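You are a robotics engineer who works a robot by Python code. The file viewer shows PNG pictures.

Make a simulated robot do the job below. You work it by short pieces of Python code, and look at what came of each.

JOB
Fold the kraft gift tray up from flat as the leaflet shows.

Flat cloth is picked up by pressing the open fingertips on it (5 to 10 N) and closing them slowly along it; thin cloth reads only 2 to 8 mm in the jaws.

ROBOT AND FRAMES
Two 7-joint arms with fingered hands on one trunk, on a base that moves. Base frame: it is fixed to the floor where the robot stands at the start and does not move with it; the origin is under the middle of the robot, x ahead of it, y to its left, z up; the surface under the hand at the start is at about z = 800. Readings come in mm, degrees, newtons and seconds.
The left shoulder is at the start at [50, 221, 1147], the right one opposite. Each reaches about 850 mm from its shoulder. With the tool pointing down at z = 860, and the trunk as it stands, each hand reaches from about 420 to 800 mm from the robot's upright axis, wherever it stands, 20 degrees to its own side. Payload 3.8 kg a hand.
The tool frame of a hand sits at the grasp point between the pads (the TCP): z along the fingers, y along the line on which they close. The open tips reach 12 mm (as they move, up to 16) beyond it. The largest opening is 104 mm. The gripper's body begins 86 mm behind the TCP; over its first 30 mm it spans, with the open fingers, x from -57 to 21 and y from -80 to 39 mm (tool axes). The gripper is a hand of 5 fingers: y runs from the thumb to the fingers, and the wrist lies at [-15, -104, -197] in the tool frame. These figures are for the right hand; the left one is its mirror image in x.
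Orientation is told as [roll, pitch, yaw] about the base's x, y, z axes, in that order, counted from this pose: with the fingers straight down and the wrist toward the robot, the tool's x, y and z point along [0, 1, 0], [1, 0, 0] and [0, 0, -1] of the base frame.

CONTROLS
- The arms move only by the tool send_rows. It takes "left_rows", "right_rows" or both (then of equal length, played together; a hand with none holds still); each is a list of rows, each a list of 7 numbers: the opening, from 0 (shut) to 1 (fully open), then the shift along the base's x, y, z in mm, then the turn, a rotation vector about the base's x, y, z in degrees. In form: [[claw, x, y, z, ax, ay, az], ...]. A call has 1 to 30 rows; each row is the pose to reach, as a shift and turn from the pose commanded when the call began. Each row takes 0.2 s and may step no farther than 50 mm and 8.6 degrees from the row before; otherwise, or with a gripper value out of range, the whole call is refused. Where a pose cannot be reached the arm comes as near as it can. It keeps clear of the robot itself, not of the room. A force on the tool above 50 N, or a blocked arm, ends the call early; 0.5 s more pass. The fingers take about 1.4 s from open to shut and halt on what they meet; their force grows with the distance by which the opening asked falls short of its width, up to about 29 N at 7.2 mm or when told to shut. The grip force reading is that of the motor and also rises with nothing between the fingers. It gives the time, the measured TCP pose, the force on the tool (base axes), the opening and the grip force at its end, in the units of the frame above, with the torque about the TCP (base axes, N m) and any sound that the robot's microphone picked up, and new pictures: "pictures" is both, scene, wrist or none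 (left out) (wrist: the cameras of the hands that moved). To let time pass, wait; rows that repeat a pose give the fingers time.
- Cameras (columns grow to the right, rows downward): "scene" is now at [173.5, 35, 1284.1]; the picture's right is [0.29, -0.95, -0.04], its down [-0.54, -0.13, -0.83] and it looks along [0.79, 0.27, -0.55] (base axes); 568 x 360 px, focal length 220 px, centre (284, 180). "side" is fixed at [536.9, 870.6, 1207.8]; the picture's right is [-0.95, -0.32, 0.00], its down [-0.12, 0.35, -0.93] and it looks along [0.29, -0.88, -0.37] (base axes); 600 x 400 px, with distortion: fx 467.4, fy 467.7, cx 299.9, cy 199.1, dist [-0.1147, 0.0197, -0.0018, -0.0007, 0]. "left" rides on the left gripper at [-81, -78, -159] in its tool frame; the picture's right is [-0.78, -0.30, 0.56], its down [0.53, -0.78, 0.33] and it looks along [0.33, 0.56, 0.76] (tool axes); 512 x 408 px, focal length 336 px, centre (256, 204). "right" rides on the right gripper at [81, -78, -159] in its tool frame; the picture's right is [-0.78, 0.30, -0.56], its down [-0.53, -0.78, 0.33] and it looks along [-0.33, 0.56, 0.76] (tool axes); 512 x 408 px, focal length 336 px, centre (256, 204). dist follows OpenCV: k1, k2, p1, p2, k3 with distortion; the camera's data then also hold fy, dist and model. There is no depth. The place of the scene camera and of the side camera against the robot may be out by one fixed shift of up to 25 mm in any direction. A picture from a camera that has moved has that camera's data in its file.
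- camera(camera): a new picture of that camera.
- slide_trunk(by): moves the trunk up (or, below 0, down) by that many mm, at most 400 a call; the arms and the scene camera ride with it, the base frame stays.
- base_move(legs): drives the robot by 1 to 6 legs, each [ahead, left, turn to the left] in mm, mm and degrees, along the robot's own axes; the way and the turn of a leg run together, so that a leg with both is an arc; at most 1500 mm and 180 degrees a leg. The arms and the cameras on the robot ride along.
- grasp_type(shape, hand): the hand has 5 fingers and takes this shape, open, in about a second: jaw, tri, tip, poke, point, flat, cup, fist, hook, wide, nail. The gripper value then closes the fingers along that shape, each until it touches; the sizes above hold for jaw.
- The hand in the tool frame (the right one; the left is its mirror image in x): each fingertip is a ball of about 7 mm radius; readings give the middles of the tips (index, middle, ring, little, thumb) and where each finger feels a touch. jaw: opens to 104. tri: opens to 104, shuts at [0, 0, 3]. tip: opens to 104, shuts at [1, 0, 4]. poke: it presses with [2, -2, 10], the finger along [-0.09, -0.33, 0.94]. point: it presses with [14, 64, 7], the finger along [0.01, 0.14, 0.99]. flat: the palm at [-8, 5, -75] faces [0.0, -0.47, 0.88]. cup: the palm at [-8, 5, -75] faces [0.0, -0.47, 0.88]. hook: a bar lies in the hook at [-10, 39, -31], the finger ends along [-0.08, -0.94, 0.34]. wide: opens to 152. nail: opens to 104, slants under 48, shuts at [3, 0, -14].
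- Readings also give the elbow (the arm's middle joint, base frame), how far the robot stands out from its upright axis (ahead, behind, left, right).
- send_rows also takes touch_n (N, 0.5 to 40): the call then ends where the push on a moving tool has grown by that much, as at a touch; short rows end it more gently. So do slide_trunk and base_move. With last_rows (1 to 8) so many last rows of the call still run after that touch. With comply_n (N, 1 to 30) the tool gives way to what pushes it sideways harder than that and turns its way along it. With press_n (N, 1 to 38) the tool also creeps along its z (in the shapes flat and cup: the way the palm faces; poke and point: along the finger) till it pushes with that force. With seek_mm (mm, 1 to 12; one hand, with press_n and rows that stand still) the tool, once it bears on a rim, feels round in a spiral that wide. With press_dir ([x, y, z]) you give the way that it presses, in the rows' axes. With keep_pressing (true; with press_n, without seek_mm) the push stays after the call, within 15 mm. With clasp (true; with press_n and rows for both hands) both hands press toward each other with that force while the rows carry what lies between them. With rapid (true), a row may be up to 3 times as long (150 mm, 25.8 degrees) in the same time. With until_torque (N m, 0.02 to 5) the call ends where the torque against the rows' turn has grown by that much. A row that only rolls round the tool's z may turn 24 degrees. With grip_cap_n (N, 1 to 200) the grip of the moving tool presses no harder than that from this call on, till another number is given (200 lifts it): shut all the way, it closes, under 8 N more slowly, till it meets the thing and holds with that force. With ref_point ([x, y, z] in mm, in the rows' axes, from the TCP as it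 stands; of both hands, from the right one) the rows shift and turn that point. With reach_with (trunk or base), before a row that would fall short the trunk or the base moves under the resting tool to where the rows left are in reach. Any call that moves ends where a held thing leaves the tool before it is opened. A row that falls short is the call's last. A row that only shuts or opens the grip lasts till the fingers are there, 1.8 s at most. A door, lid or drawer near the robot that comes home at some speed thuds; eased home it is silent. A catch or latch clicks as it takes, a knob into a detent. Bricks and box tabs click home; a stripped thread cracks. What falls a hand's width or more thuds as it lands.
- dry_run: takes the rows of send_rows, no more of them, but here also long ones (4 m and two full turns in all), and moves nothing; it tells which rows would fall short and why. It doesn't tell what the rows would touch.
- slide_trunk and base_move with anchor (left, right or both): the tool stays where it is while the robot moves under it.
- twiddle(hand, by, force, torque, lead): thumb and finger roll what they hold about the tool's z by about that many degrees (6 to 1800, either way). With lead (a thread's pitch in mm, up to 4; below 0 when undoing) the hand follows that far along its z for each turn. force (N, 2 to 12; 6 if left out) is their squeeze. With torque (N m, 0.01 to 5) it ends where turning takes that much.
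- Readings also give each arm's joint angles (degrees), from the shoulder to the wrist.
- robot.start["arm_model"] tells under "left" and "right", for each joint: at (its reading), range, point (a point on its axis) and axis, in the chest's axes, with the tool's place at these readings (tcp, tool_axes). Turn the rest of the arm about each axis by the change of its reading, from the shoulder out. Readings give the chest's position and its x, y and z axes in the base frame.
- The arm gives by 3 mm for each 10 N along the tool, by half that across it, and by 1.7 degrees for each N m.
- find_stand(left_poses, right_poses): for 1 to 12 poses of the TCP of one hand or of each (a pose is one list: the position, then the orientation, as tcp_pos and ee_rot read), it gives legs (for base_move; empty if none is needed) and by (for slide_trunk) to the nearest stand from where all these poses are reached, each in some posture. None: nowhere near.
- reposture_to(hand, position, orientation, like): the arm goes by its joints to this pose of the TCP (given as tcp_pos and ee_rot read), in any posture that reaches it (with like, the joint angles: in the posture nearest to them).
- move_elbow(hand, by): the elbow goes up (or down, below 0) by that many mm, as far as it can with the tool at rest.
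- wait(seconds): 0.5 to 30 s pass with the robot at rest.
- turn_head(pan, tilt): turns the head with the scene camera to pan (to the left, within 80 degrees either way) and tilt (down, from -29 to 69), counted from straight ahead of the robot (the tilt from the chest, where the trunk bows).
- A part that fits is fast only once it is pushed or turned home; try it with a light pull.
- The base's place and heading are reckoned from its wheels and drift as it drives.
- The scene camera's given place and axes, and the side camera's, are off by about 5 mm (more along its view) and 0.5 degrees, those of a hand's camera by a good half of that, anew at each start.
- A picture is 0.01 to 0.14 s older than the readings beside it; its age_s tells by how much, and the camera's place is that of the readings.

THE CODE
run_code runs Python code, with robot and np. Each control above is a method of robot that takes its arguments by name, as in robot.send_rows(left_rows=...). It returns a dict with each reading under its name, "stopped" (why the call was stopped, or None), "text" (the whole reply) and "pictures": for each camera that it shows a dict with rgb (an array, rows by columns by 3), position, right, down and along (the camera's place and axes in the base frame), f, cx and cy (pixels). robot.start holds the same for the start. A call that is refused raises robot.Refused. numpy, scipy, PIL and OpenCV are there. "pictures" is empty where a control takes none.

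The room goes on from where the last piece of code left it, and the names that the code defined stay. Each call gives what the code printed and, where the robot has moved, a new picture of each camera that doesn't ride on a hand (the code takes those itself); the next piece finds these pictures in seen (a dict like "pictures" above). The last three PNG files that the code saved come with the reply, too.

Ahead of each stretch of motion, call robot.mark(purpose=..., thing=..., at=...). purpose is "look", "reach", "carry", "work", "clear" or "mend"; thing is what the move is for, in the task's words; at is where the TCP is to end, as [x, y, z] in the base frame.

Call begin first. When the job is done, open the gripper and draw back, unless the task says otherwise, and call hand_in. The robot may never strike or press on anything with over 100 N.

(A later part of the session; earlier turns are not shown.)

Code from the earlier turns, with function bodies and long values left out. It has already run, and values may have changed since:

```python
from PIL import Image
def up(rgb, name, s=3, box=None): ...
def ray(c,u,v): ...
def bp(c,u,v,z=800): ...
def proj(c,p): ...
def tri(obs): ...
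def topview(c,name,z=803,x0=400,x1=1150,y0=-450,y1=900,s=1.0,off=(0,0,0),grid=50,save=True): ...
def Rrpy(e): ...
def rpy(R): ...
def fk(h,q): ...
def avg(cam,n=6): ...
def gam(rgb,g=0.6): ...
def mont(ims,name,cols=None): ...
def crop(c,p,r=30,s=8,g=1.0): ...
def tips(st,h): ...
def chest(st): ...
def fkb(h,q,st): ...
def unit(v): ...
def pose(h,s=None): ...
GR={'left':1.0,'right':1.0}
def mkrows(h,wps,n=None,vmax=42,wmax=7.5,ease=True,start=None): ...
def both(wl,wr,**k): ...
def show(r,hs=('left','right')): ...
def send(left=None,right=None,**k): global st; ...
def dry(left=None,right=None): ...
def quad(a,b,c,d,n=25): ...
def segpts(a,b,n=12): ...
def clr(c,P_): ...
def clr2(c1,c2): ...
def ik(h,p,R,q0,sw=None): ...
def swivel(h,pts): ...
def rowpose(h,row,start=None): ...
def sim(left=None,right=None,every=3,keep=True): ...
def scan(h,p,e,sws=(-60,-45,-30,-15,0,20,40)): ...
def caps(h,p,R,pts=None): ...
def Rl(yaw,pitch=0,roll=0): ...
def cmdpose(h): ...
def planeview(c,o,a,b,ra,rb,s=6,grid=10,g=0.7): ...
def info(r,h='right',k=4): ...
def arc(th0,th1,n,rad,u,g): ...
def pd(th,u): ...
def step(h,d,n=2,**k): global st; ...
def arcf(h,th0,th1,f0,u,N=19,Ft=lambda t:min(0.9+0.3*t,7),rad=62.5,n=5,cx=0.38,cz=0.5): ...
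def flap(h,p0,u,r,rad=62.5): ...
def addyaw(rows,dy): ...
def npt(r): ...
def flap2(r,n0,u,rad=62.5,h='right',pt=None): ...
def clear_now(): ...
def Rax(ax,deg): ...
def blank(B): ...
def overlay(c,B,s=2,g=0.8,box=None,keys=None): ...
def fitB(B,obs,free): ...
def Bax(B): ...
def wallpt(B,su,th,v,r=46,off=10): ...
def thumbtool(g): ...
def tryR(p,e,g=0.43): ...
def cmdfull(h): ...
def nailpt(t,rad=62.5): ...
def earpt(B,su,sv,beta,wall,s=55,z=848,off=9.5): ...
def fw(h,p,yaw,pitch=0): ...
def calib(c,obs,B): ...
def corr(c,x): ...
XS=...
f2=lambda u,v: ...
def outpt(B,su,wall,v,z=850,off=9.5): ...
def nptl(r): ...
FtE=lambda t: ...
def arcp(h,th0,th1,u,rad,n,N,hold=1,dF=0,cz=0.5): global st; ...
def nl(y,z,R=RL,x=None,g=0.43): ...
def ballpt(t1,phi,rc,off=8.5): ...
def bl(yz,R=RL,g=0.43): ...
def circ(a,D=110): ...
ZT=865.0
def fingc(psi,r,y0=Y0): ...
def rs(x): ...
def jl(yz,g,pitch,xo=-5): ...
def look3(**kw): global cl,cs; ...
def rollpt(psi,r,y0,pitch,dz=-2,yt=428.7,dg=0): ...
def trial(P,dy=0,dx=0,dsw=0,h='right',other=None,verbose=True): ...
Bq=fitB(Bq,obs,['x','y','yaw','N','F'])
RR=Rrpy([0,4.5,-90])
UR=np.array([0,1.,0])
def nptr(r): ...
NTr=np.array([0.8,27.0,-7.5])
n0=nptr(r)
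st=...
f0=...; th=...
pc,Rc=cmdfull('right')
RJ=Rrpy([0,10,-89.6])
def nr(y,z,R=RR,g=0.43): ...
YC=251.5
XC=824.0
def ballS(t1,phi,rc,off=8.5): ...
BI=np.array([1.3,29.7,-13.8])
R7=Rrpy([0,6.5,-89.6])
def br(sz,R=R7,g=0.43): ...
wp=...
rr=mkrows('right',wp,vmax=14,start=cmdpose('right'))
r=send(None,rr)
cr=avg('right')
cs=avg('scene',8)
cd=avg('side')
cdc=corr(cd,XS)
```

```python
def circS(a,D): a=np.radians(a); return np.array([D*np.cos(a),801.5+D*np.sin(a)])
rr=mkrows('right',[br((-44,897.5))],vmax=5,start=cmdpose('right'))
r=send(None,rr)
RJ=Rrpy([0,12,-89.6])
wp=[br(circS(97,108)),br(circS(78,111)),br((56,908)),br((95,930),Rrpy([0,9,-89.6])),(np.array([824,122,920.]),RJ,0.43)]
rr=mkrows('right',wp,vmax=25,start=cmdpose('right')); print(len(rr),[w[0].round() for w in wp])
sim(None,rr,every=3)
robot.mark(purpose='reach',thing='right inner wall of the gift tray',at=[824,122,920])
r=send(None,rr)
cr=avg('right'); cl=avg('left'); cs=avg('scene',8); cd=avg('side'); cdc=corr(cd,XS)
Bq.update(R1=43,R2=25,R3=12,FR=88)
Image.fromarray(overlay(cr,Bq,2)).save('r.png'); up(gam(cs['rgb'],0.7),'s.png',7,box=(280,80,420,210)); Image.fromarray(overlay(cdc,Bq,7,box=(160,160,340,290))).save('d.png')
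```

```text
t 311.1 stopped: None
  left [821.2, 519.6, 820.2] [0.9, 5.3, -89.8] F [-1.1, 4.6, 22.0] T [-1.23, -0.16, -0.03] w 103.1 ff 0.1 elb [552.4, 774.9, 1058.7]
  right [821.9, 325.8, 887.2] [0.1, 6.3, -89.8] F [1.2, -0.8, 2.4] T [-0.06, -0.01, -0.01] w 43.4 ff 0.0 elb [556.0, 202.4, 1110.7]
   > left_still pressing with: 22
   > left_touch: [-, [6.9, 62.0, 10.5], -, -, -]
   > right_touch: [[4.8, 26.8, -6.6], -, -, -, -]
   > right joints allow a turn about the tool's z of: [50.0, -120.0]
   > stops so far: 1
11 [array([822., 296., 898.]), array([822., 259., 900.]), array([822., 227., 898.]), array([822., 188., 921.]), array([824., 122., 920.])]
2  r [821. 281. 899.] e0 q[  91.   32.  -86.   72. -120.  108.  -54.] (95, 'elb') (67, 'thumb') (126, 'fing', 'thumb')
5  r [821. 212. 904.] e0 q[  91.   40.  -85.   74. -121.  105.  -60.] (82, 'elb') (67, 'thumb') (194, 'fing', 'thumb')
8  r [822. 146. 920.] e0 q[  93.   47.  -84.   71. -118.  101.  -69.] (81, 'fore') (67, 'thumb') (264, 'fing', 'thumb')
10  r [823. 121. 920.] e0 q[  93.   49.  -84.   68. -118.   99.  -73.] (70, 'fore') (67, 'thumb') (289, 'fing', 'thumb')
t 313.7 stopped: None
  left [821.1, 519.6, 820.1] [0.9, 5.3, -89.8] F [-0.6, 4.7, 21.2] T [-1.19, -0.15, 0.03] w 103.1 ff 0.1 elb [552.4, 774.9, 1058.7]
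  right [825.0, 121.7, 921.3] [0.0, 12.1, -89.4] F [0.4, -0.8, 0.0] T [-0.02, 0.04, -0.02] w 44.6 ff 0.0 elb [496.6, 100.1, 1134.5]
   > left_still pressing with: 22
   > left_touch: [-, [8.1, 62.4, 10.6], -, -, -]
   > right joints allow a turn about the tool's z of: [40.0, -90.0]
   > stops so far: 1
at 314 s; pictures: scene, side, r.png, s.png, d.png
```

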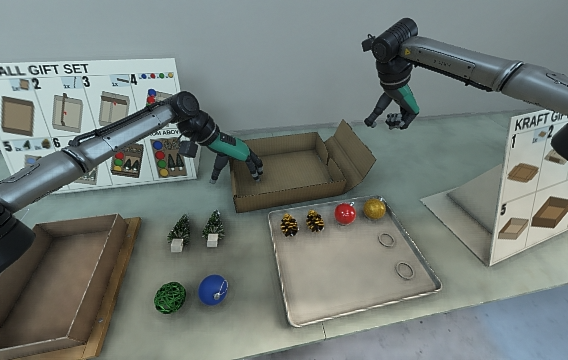

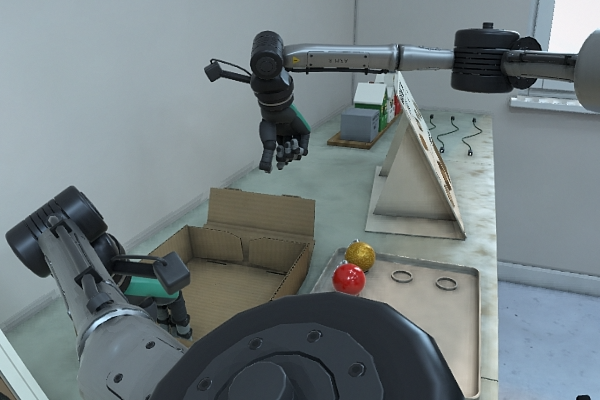

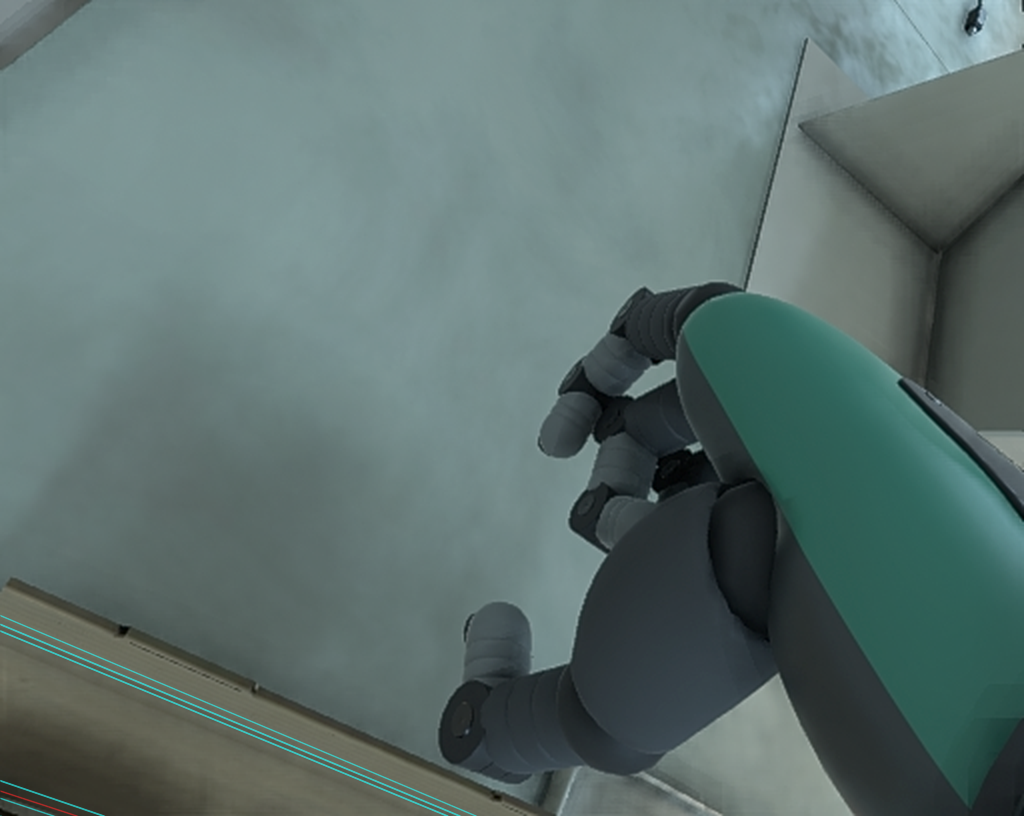

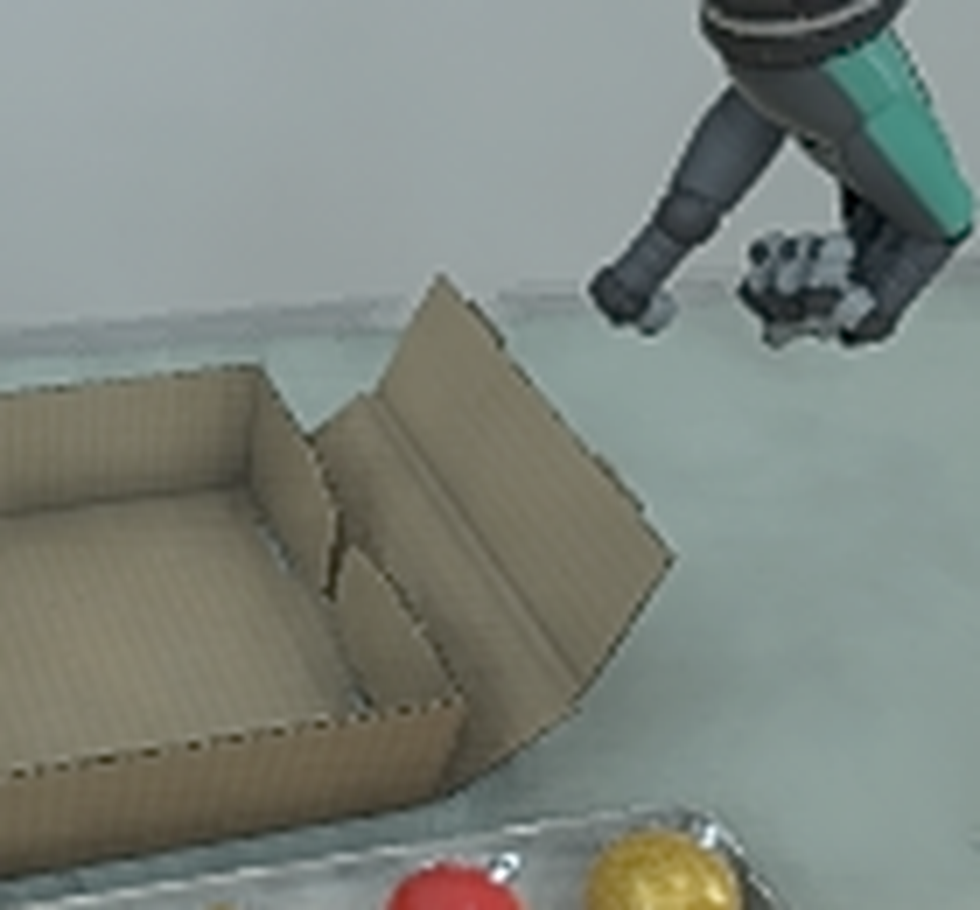

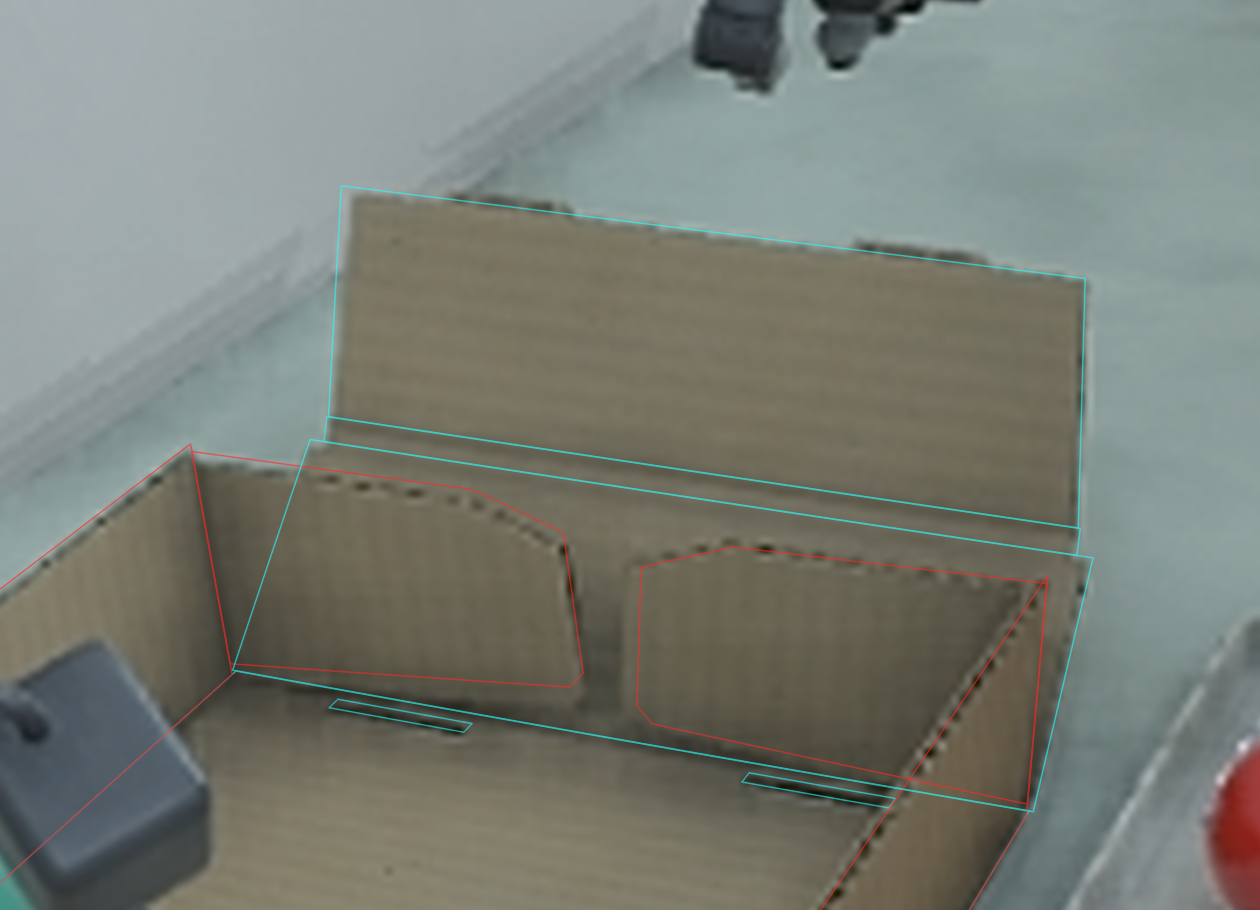

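```python
st=robot.grasp_type(shape='jaw',hand='right'); GR['right']=1.0
def jr(sz,g,pitch):
    R=Rrpy([0,pitch,-89.6]); s,z=sz
    return (np.array([XC,YC-s,z])-R@np.array([0,-(8+52*g),3.]),R,g)
wp=[jr((86,914),0.78,12),jr((84,890),0.7,12),jr(circS(60,109),0.7,12),jr(circS(80,110),0.68,12),jr(circS(100,110),0.6,12),jr(circS(110,109),0.55,12)]
rr=mkrows('right',wp,vmax=16,start=cmdpose('right')); print(len(rr),[w[0].round() for w in wp]); sim(None,rr,every=4)
robot.mark(purpose='work',thing='roll the right inner wall of the gift tray over the ears',at=[824,256,819])
r=send(None,rr,grip_cap_n=200); print(tips(r,'right').round(1),r['right_fingertips'])
def look4(**kw):
    global cr,cl,cs,cd,cdc
    cr=avg('right'); cs=avg('scene',8); cd=avg('side'); cdc=corr(cd,XS); Bq.update(kw)
    Image.fromarray(overlay(cr,Bq,2)).save('r.png'); up(gam(cs['rgb'],0.7),'s.png',8,box=(270,90,390,210)); Image.fromarray(overlay(cdc,Bq,7,box=(160,180,340,290))).save('d.png')
look4(R1=84,R2=45,R3=17,FR=92)
```

```text
14 [array([824., 117., 907.]), array([824., 123., 884.]), array([824., 153., 890.]), array([824., 189., 904.]), array([824., 232., 905.]), array([824., 252., 899.])]
3  r [826. 122. 886.] e0 q[  89.   48.  -84.   66. -119.   95.  -72.] (63, 'fore') (67, 'thumb') (279, 'fing', 'thumb')
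7  r [826. 177. 902.] e0 q[  91.   44.  -85.   70. -117.  100.  -66.] (83, 'elb') (67, 'thumb') (230, 'fing', 'thumb')
11  r [826. 237. 905.] e0 q[  92.   39.  -86.   72. -116.  103.  -59.] (85, 'elb') (67, 'thumb') (173, 'fing', 'thumb')
13  r [826. 252. 900.] e0 q[  92.   37.  -86.   72. -116.  103.  -58.] (86, 'elb') (67, 'thumb') (158, 'fing', 'thumb')
t 317.9 stopped: None
  left [821.1, 519.3, 820.1] [0.9, 5.3, -89.9] F [-0.3, 2.3, 20.9] T [-1.23, -0.13, 0.01] w 103.3 ff 0.1 elb [554.2, 774.3, 1060.3]
  right [825.2, 252.2, 899.4] [0.0, 12.2, -89.5] F [0.2, -2.2, 1.2] T [0.09, 0.0, 0.01] w 62.8 ff 0.1 elb [526.5, 148.0, 1120.3]
   > left_still pressing with: 22
   > left_touch: [-, [7.9, 61.7, 11.1], -, -, -]
   > right_touch: [-, -, -, -, [3.8, -49.1, 10.5]]
   > right joints allow a turn about the tool's z of: [50.0, -100.0]
   > stops so far: 1
[[830.9 218.4 887.9]
 [814.9 218.1 886.8]
 [798.1 216.3 892.5]
 [784.  215.6 901.7]
 [824.9 295.7 905.5]] [[5.4, 35.5, 4.1], [-10.6, 35.9, 5.1], [-27.4, 36.3, -0.8], [-41.5, 34.9, -9.9], [0.1, -43.8, 3.2]]
at 318 s; pictures: scene, side, r.png, s.png, d.png
```

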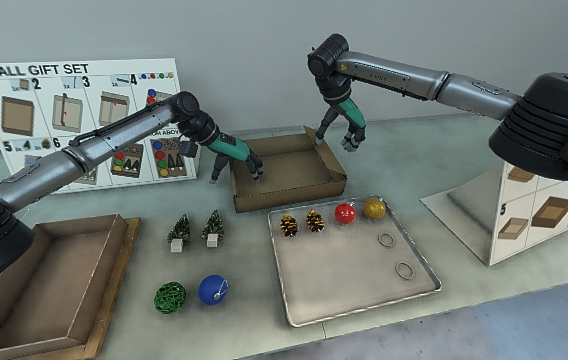

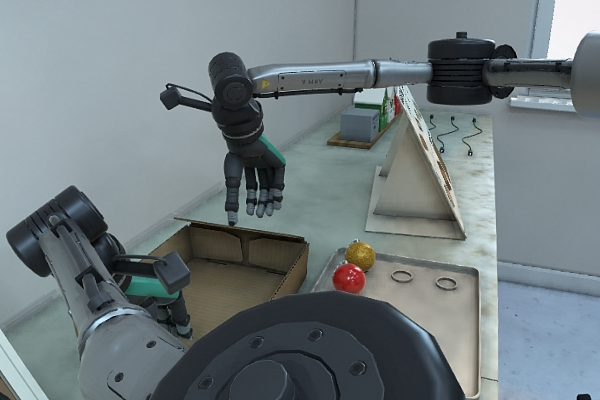

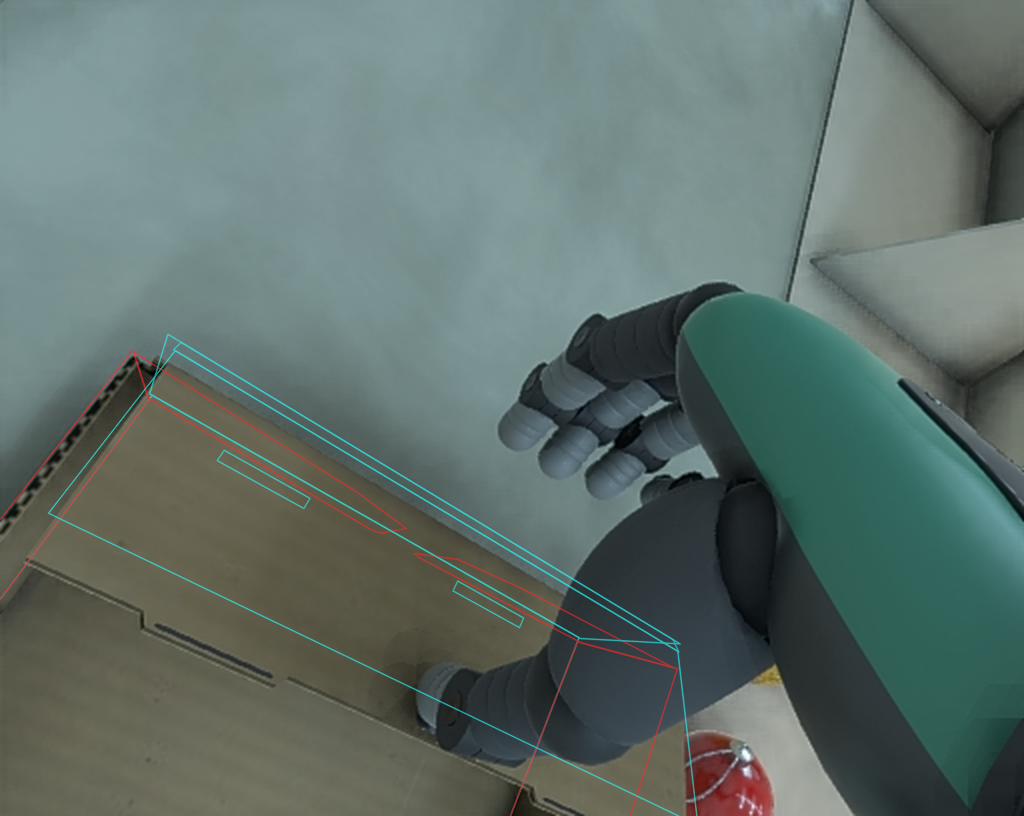

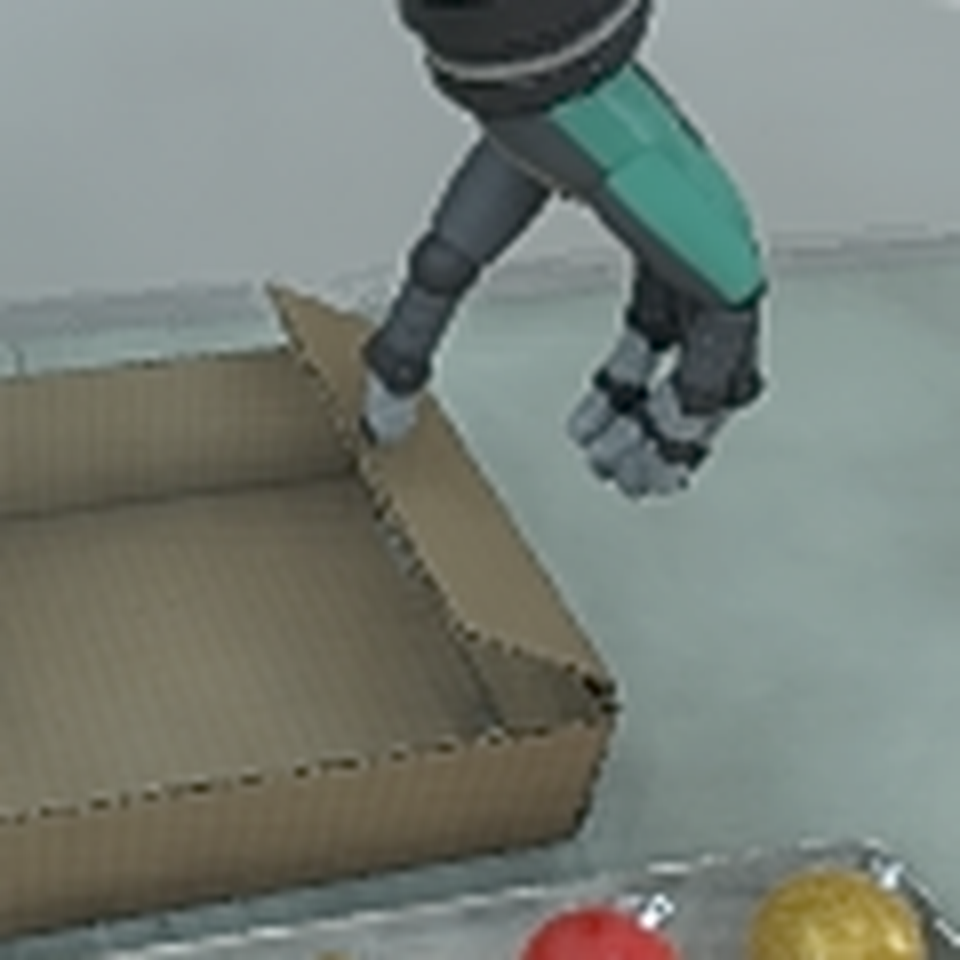

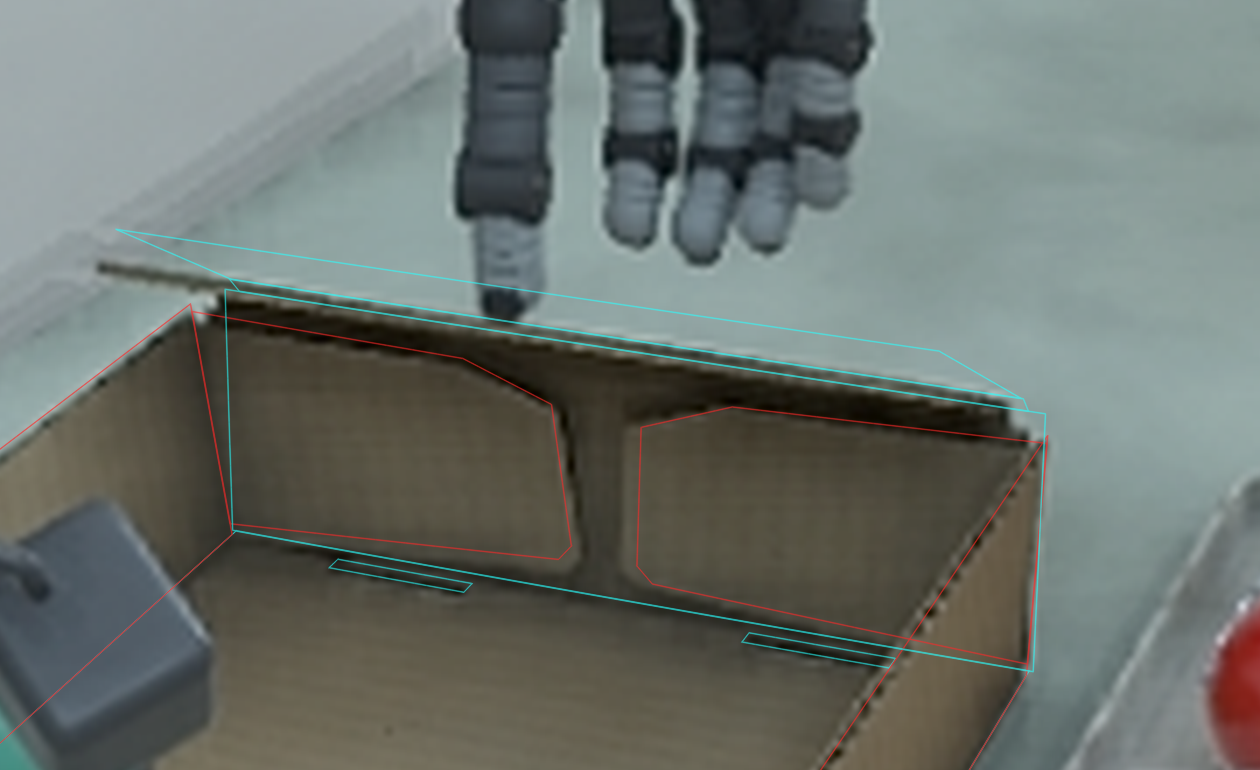

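```python
def fingS(psi,r,s0=0,off=8.5):
    sg=np.radians(90+(psi-90)/2); s=np.radians(psi)
    return np.array([s0,ZT])+6.5*np.array([np.cos(sg),np.sin(sg)])+r*np.array([np.cos(s),np.sin(s)])+off*np.array([np.sin(s),-np.cos(s)])
def jt(sz,g,pitch,ty):
    R=Rrpy([0,pitch,-89.6]); s,z=sz
    return (np.array([XC,YC-s,z])-R@np.array([0,ty,3.]),R,g)
ty=-43.8
wp=[jt(fingS(165,50.5,0.5)+[0,-1],0.5,11,ty),jt(fingS(180,49.5,0)+[0,-2],0.45,10,ty),jt(fingS(196,48.5,0)+[0,-2],0.40,9,ty)]
print([w[0].round() for w in wp])
rr=mkrows('right',wp,vmax=8,start=cmdpose('right')); print(len(rr))
r=send(None,rr,touch_n=12); print(tips(r,'right').round(1),r['right_fingertips'])
look4(R1=88,R2=75,R3=33,FR=92)
```

```text
[array([824., 258., 885.]), array([824., 262., 871.]), array([824., 262., 858.])]
8
t 320.4 stopped: None
  left [821.0, 519.4, 820.2] [1.1, 5.4, -89.9] F [0.2, 4.0, 22.3] T [-1.27, -0.19, 0.03] w 103.3 ff 0.0 elb [554.2, 774.3, 1060.3]
  right [823.4, 262.0, 858.2] [0.3, 9.3, -89.8] F [0.3, 0.5, 2.3] T [0.07, -0.02, 0.02] w 39.0 ff 0.1 elb [531.1, 162.9, 1103.9]
   > left_still pressing with: 22
   > left_touch: [-, [8.1, 61.9, 11.0], -, -, -]
   > right_touch: [-, -, -, -, [0.3, -23.5, 7.5]]
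   > right joints allow a turn about the tool's z of: [50.0, -110.0]
   > stops so far: 1
[[829.  236.3 849.8]
 [812.8 235.7 849.9]
 [797.  233.1 853.5]
 [781.1 229.8 864.9]
 [823.3 288.8 860. ]] [[5.5, 26.7, 4.2], [-10.7, 27.3, 3.9], [-26.5, 29.2, -0.2], [-42.3, 30.5, -12.0], [0.0, -26.7, 2.5]]
at 321 s; pictures: scene, side, r.png, s.png, d.png
```

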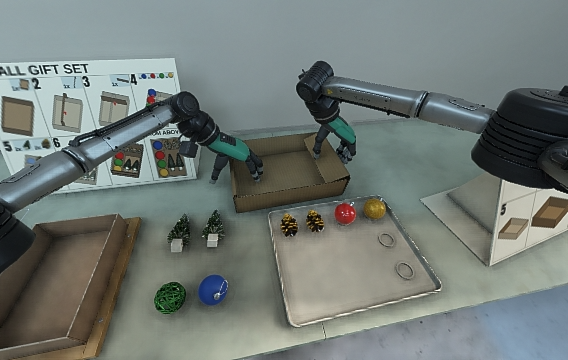

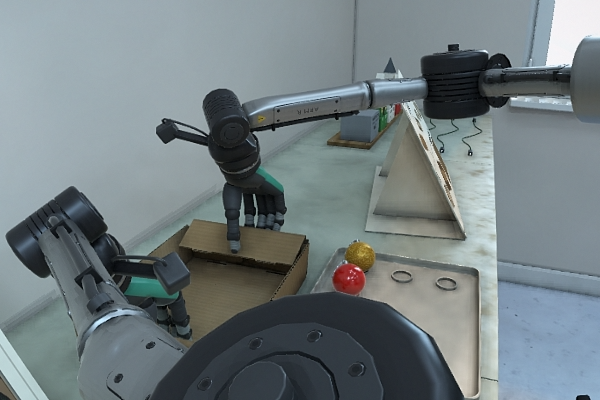

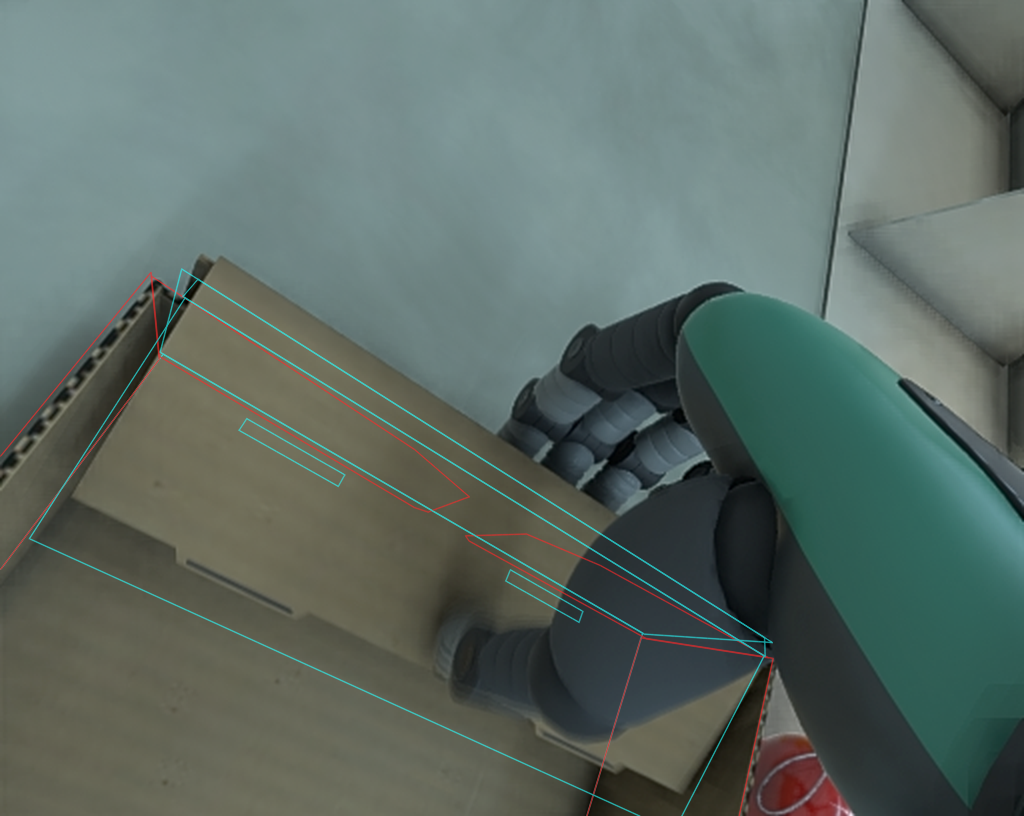

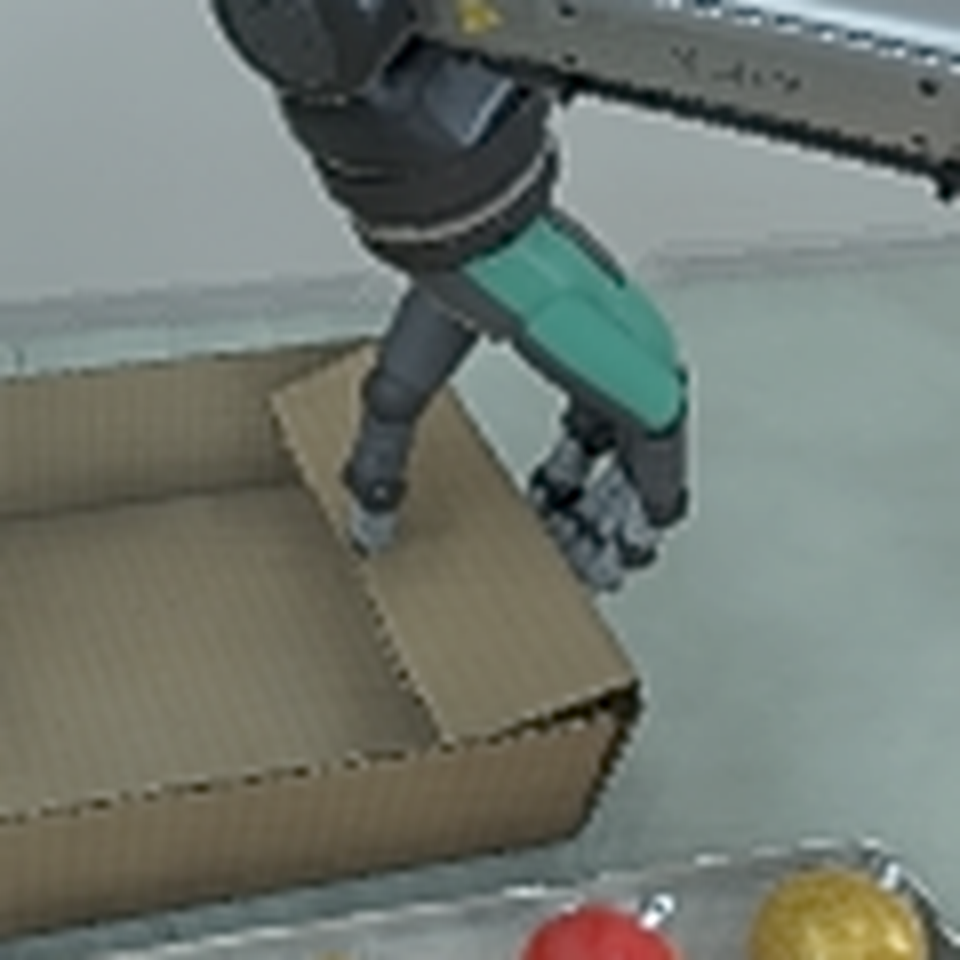

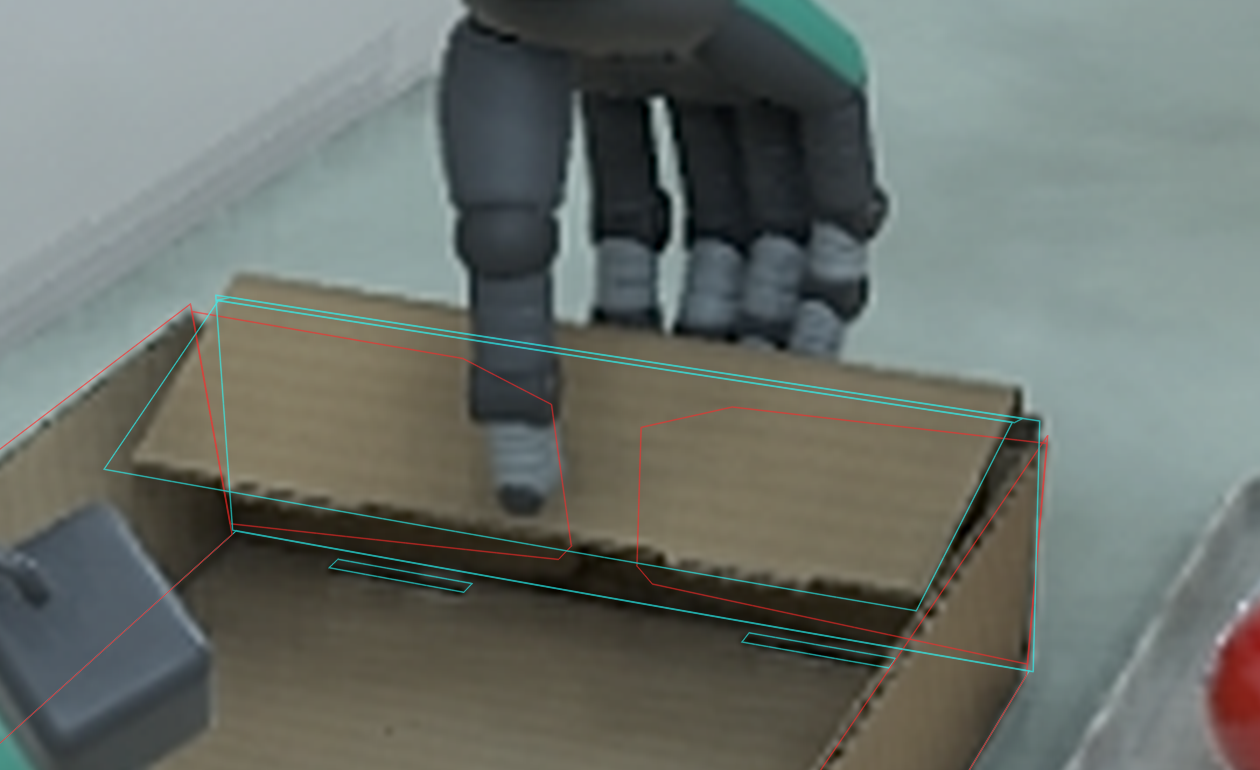

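```python
d=robot.dry_run(right_rows=[[GR['right'],0,0,0,0,0,0]]); print(d['text'])
cr=avg('right',8); cd=avg('side'); cdc=corr(cd,XS)
Image.fromarray(overlay(cr,Bq,2)).save('r.png')
obs=[(cr,'R3',2,74/2,497/2),(cr,'R3',3,683/2,790/2),(cr,'R1',2,203/2,257/2),(cr,'F',3,156/2,282/2)]
Bq=fitB(Bq,obs,['R1','R2','R3','x'])
Image.fromarray(overlay(cr,Bq,2)).save('r.png'); print(blank(Bq)['R3'].round(1))
```

```text
every row is in reach
right fingertips at the last pose, as now bent (base frame): [[830.0, 235.0, 849.0], [813.0, 235.0, 849.0], [797.0, 233.0, 853.0], [782.0, 229.0, 865.0], [824.0, 295.0, 860.0]]
{'x': 822.3, 'y': 391.5, 'yaw': 0.5, 'N': 86.2, 'F': 84.8, 'FR': 92, 'FL': 90, 'NR': 92, 'NL': 90, 'L1': 89, 'L2': 90, 'L3': 90, 'R1': 83.1, 'R2': 28.4, 'R3': 91.2} res [ 0.2 -0.4 -0.3  0.7 -0.2 -0.1  1.4 -2.6]
[[723.6 244.9 870.6]
 [923.6 246.6 870.6]
 [920.6 302.4 847.2]
 [725.6 300.7 847.2]]
at 321 s; pictures: scene, side, r.png
```

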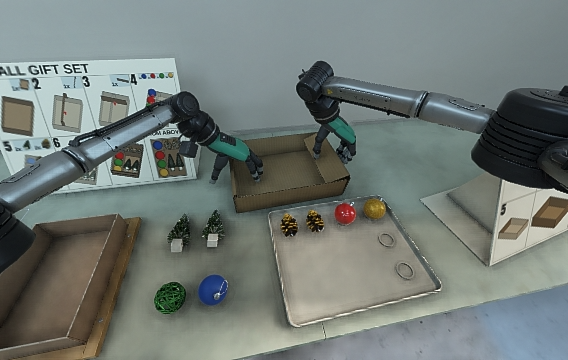

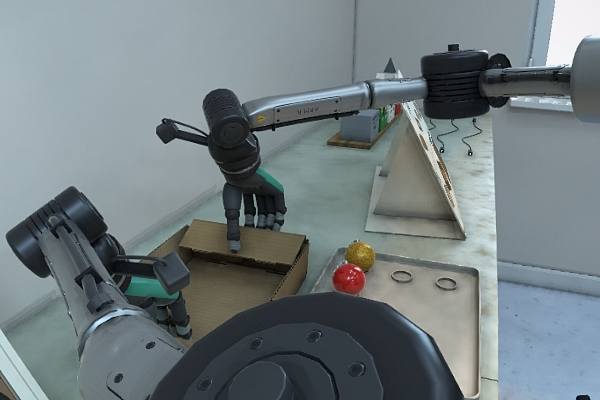

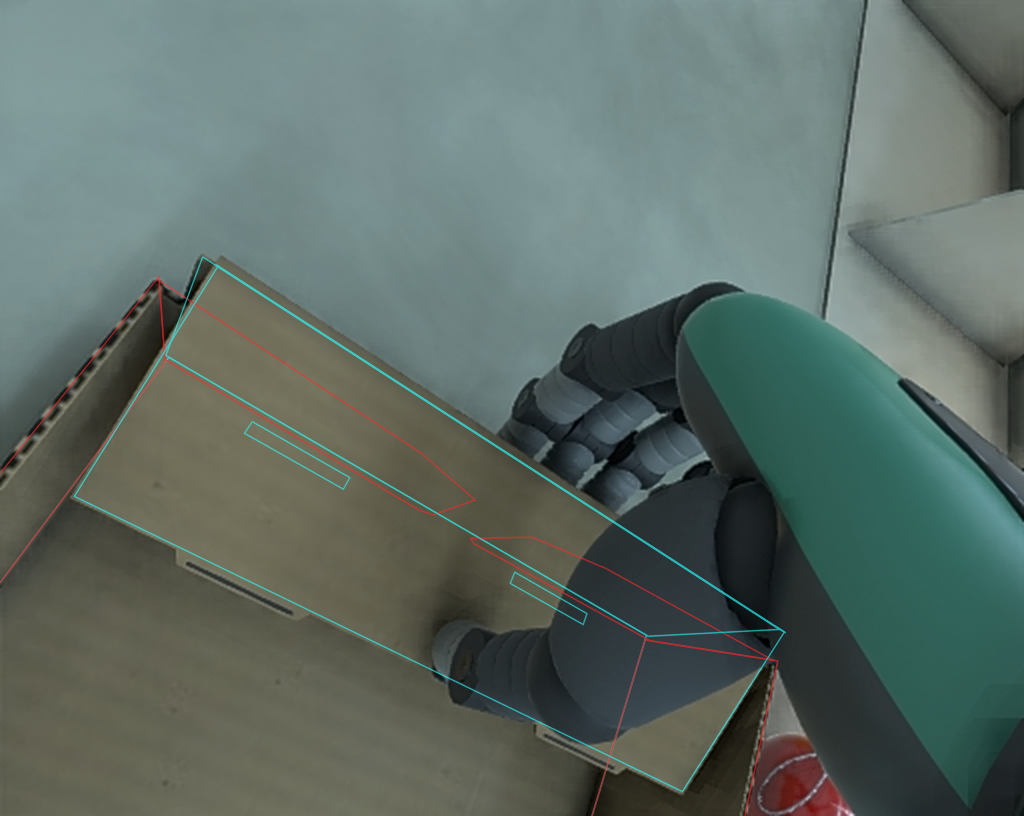

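```python
pc,Rc=cmdpose('right'); pc=pose('right')[0]+np.array([0.5,-0.5,-1.0])
ty=-33.5
wp=[jt(fingS(215,45.5,6.5)+[0,-1.5],0.40,8,ty),jt(fingS(230,46,5)+[0.5,-1.5],0.40,6,ty),jt(fingS(244,47,3.5)+[1.5,-1],0.40,4,ty)]
print([w[0].round() for w in wp])
rr=mkrows('right',wp,vmax=7,start=(pc,Rc)); print(len(rr)); dry(None,rr)
r=send(None,rr,touch_n=12); print(tips(r,'right').round(1),r['right_fingertips'])
look4(R1=86,R2=70,R3=88,FR=90)
```

```text
[array([824., 259., 846.]), array([824., 255., 835.]), array([824., 247., 828.])]
7
every row is in reach
right fingertips at the last pose, as now bent (base frame): [[831.0, 220.0, 822.0], [814.0, 220.0, 822.0], [798.0, 218.0, 826.0], [783.0, 216.0, 838.0], [824.0, 281.0, 827.0]]
t 322.7 stopped: None
  left [821.0, 520.0, 820.2] [1.1, 5.3, -89.8] F [0.3, 3.3, 22.2] T [-1.25, -0.15, 0.01] w 103.3 ff 0.0 elb [554.2, 774.3, 1060.3]
  right [825.2, 251.1, 829.4] [-0.1, 4.0, -89.4] F [-0.7, 4.8, 5.3] T [0.18, 0.01, 0.02] w 43.3 ff 0.1 elb [535.0, 171.2, 1092.1]
   > left_still pressing with: 22
   > left_touch: [-, [6.8, 63.1, 10.1], -, -, -]
   > right_touch: [-, -, -, -, [-0.1, -25.5, 5.2]]
   > right joints allow a turn about the tool's z of: [40.0, -110.0]
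   > stops so far: 1
[[831.5 223.3 823.1]
 [814.4 224.  823.7]
 [799.  221.7 827.6]
 [783.3 219.4 839.3]
 [824.2 281.7 828.7]] [[6.0, 28.2, 4.3], [-11.1, 27.3, 3.8], [-26.5, 29.2, -0.2], [-42.3, 30.5, -12.0], [-0.7, -30.5, 2.8]]
at 323 s; pictures: scene, side, r.png, s.png, d.png
```

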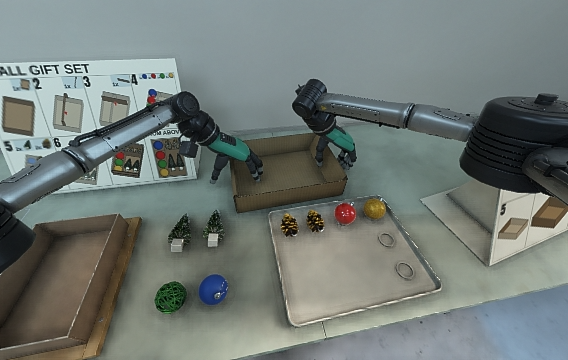

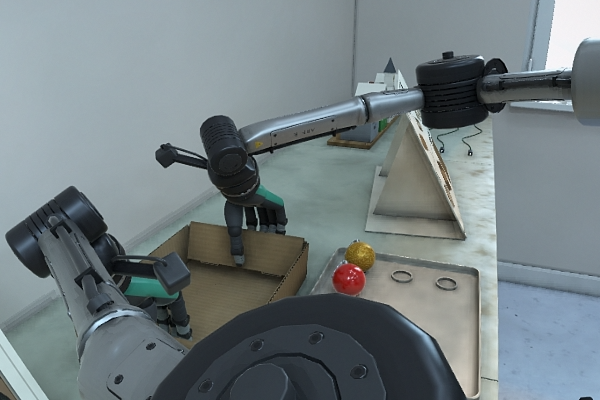

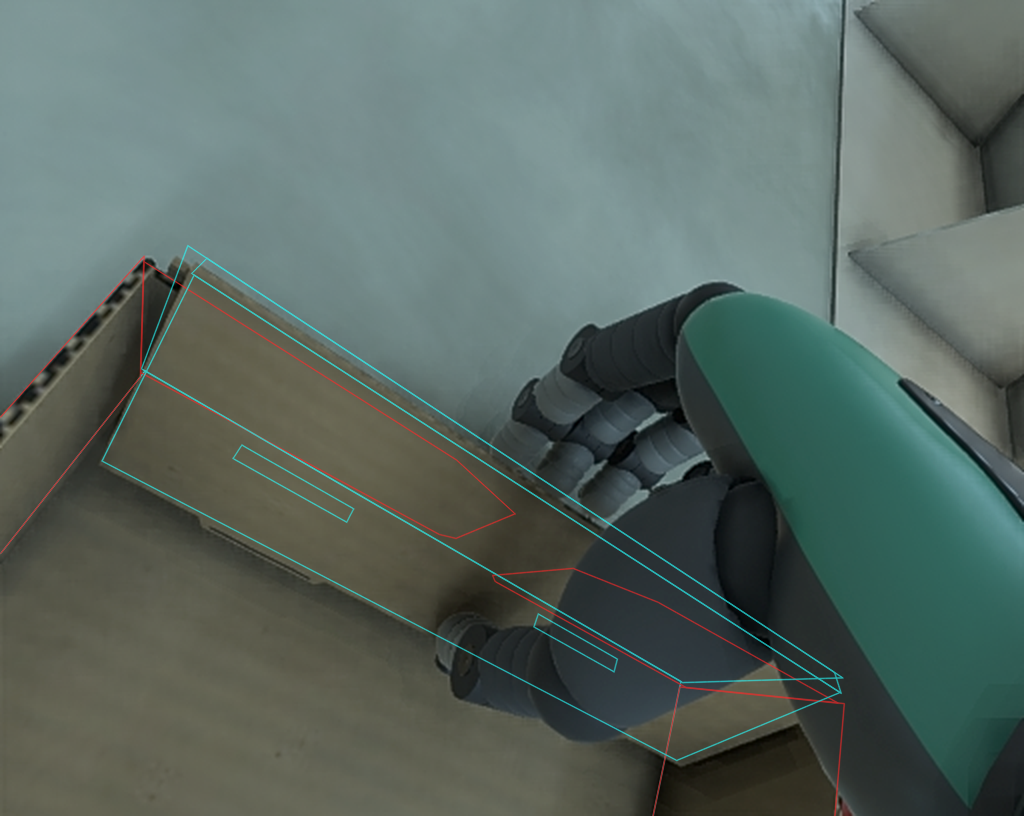

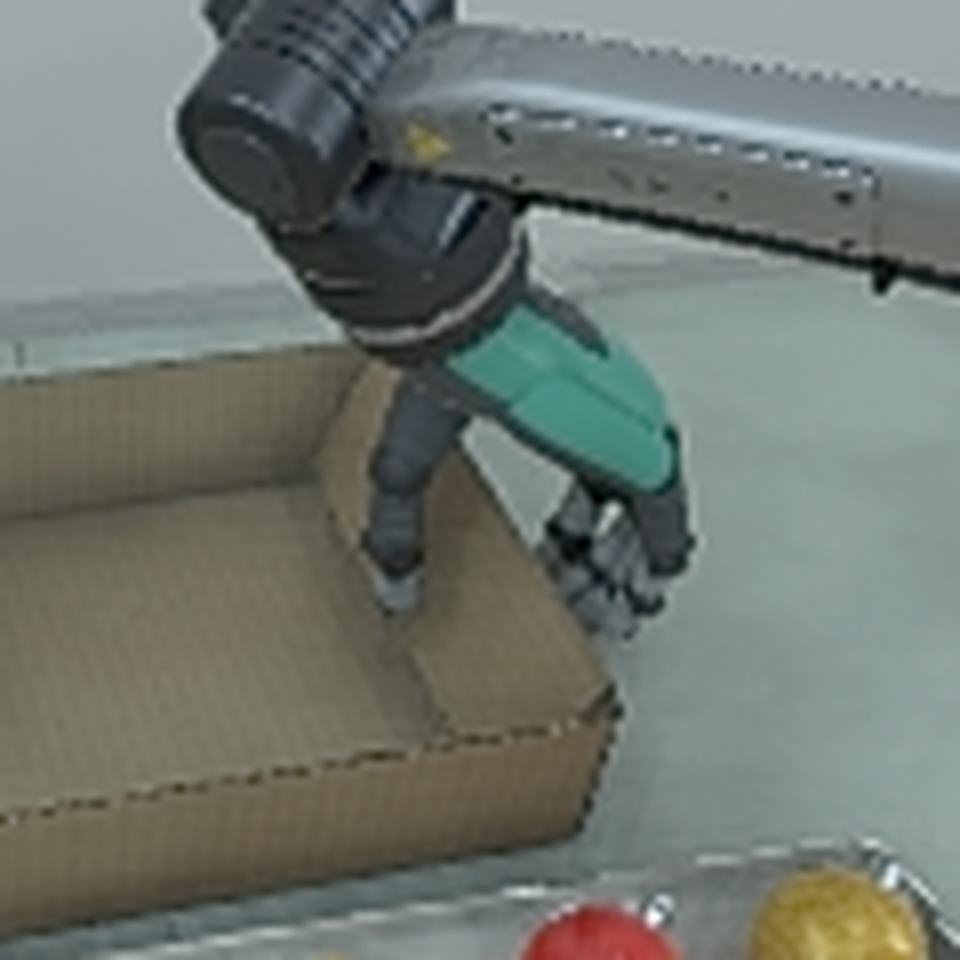

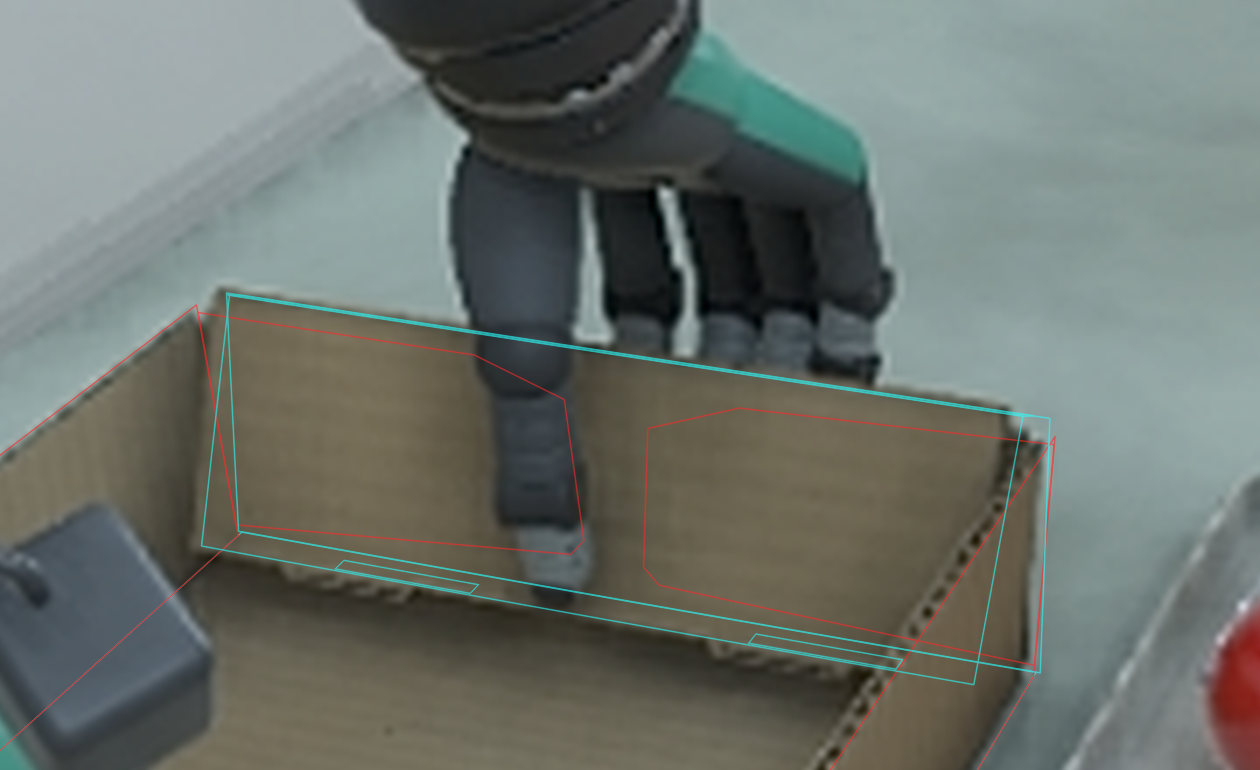

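```python
robot.mark(purpose='work',thing='press the right inner wall of the gift tray out against the ears',at=[824,254,821])
rows=[[g,0,dy,dz,0,0,0] for g,dy,dz in [(0.25,0,-1),(0.12,0.5,-2.5),(0.0,1.5,-4),(0.0,3,-5),(0.0,4,-5.5),(0.0,4.5,-5.5)]]
r=send(None,rows); print(tips(r,'right').round(1),r['right_fingertips'])
look4(R1=89,R2=75,R3=95,FR=90)
```

```text
t 324.3 stopped: None
  left [820.9, 518.9, 820.2] [1.0, 5.2, -89.9] F [-0.1, 2.9, 22.9] T [-1.35, -0.16, 0.0] w 103.3 ff 0.1 elb [551.1, 776.9, 1057.3]
  right [825.1, 250.2, 822.9] [-0.2, 3.7, -89.7] F [0.9, -0.7, 2.5] T [0.08, -0.01, 0.11] w 15.5 ff 25.7 elb [535.6, 173.3, 1093.3]
   > left_still pressing with: 22
   > left_touch: [-, [7.3, 61.2, 11.6], -, -, -]
   > right_touch: [[6.4, 1.8, 4.6], [-11.1, -0.4, 5.3], [-28.0, 0.9, 1.0], [-42.5, -0.4, -12.0], [-0.2, -28.4, 4.6]]
   > right joints allow a turn about the tool's z of: [40.0, -110.0]
   > stops so far: 1
[[831.6 243.8 817.4]
 [814.  243.5 817.2]
 [797.4 242.9 821.5]
 [782.2 244.2 835.2]
 [825.4 283.7 822.2]] [[6.5, 6.8, 5.0], [-11.1, 7.0, 5.3], [-27.7, 7.2, 1.0], [-43.0, 5.0, -12.5], [0.5, -33.4, 2.9]]
at 325 s; pictures: scene, side, r.png, s.png, d.png
```

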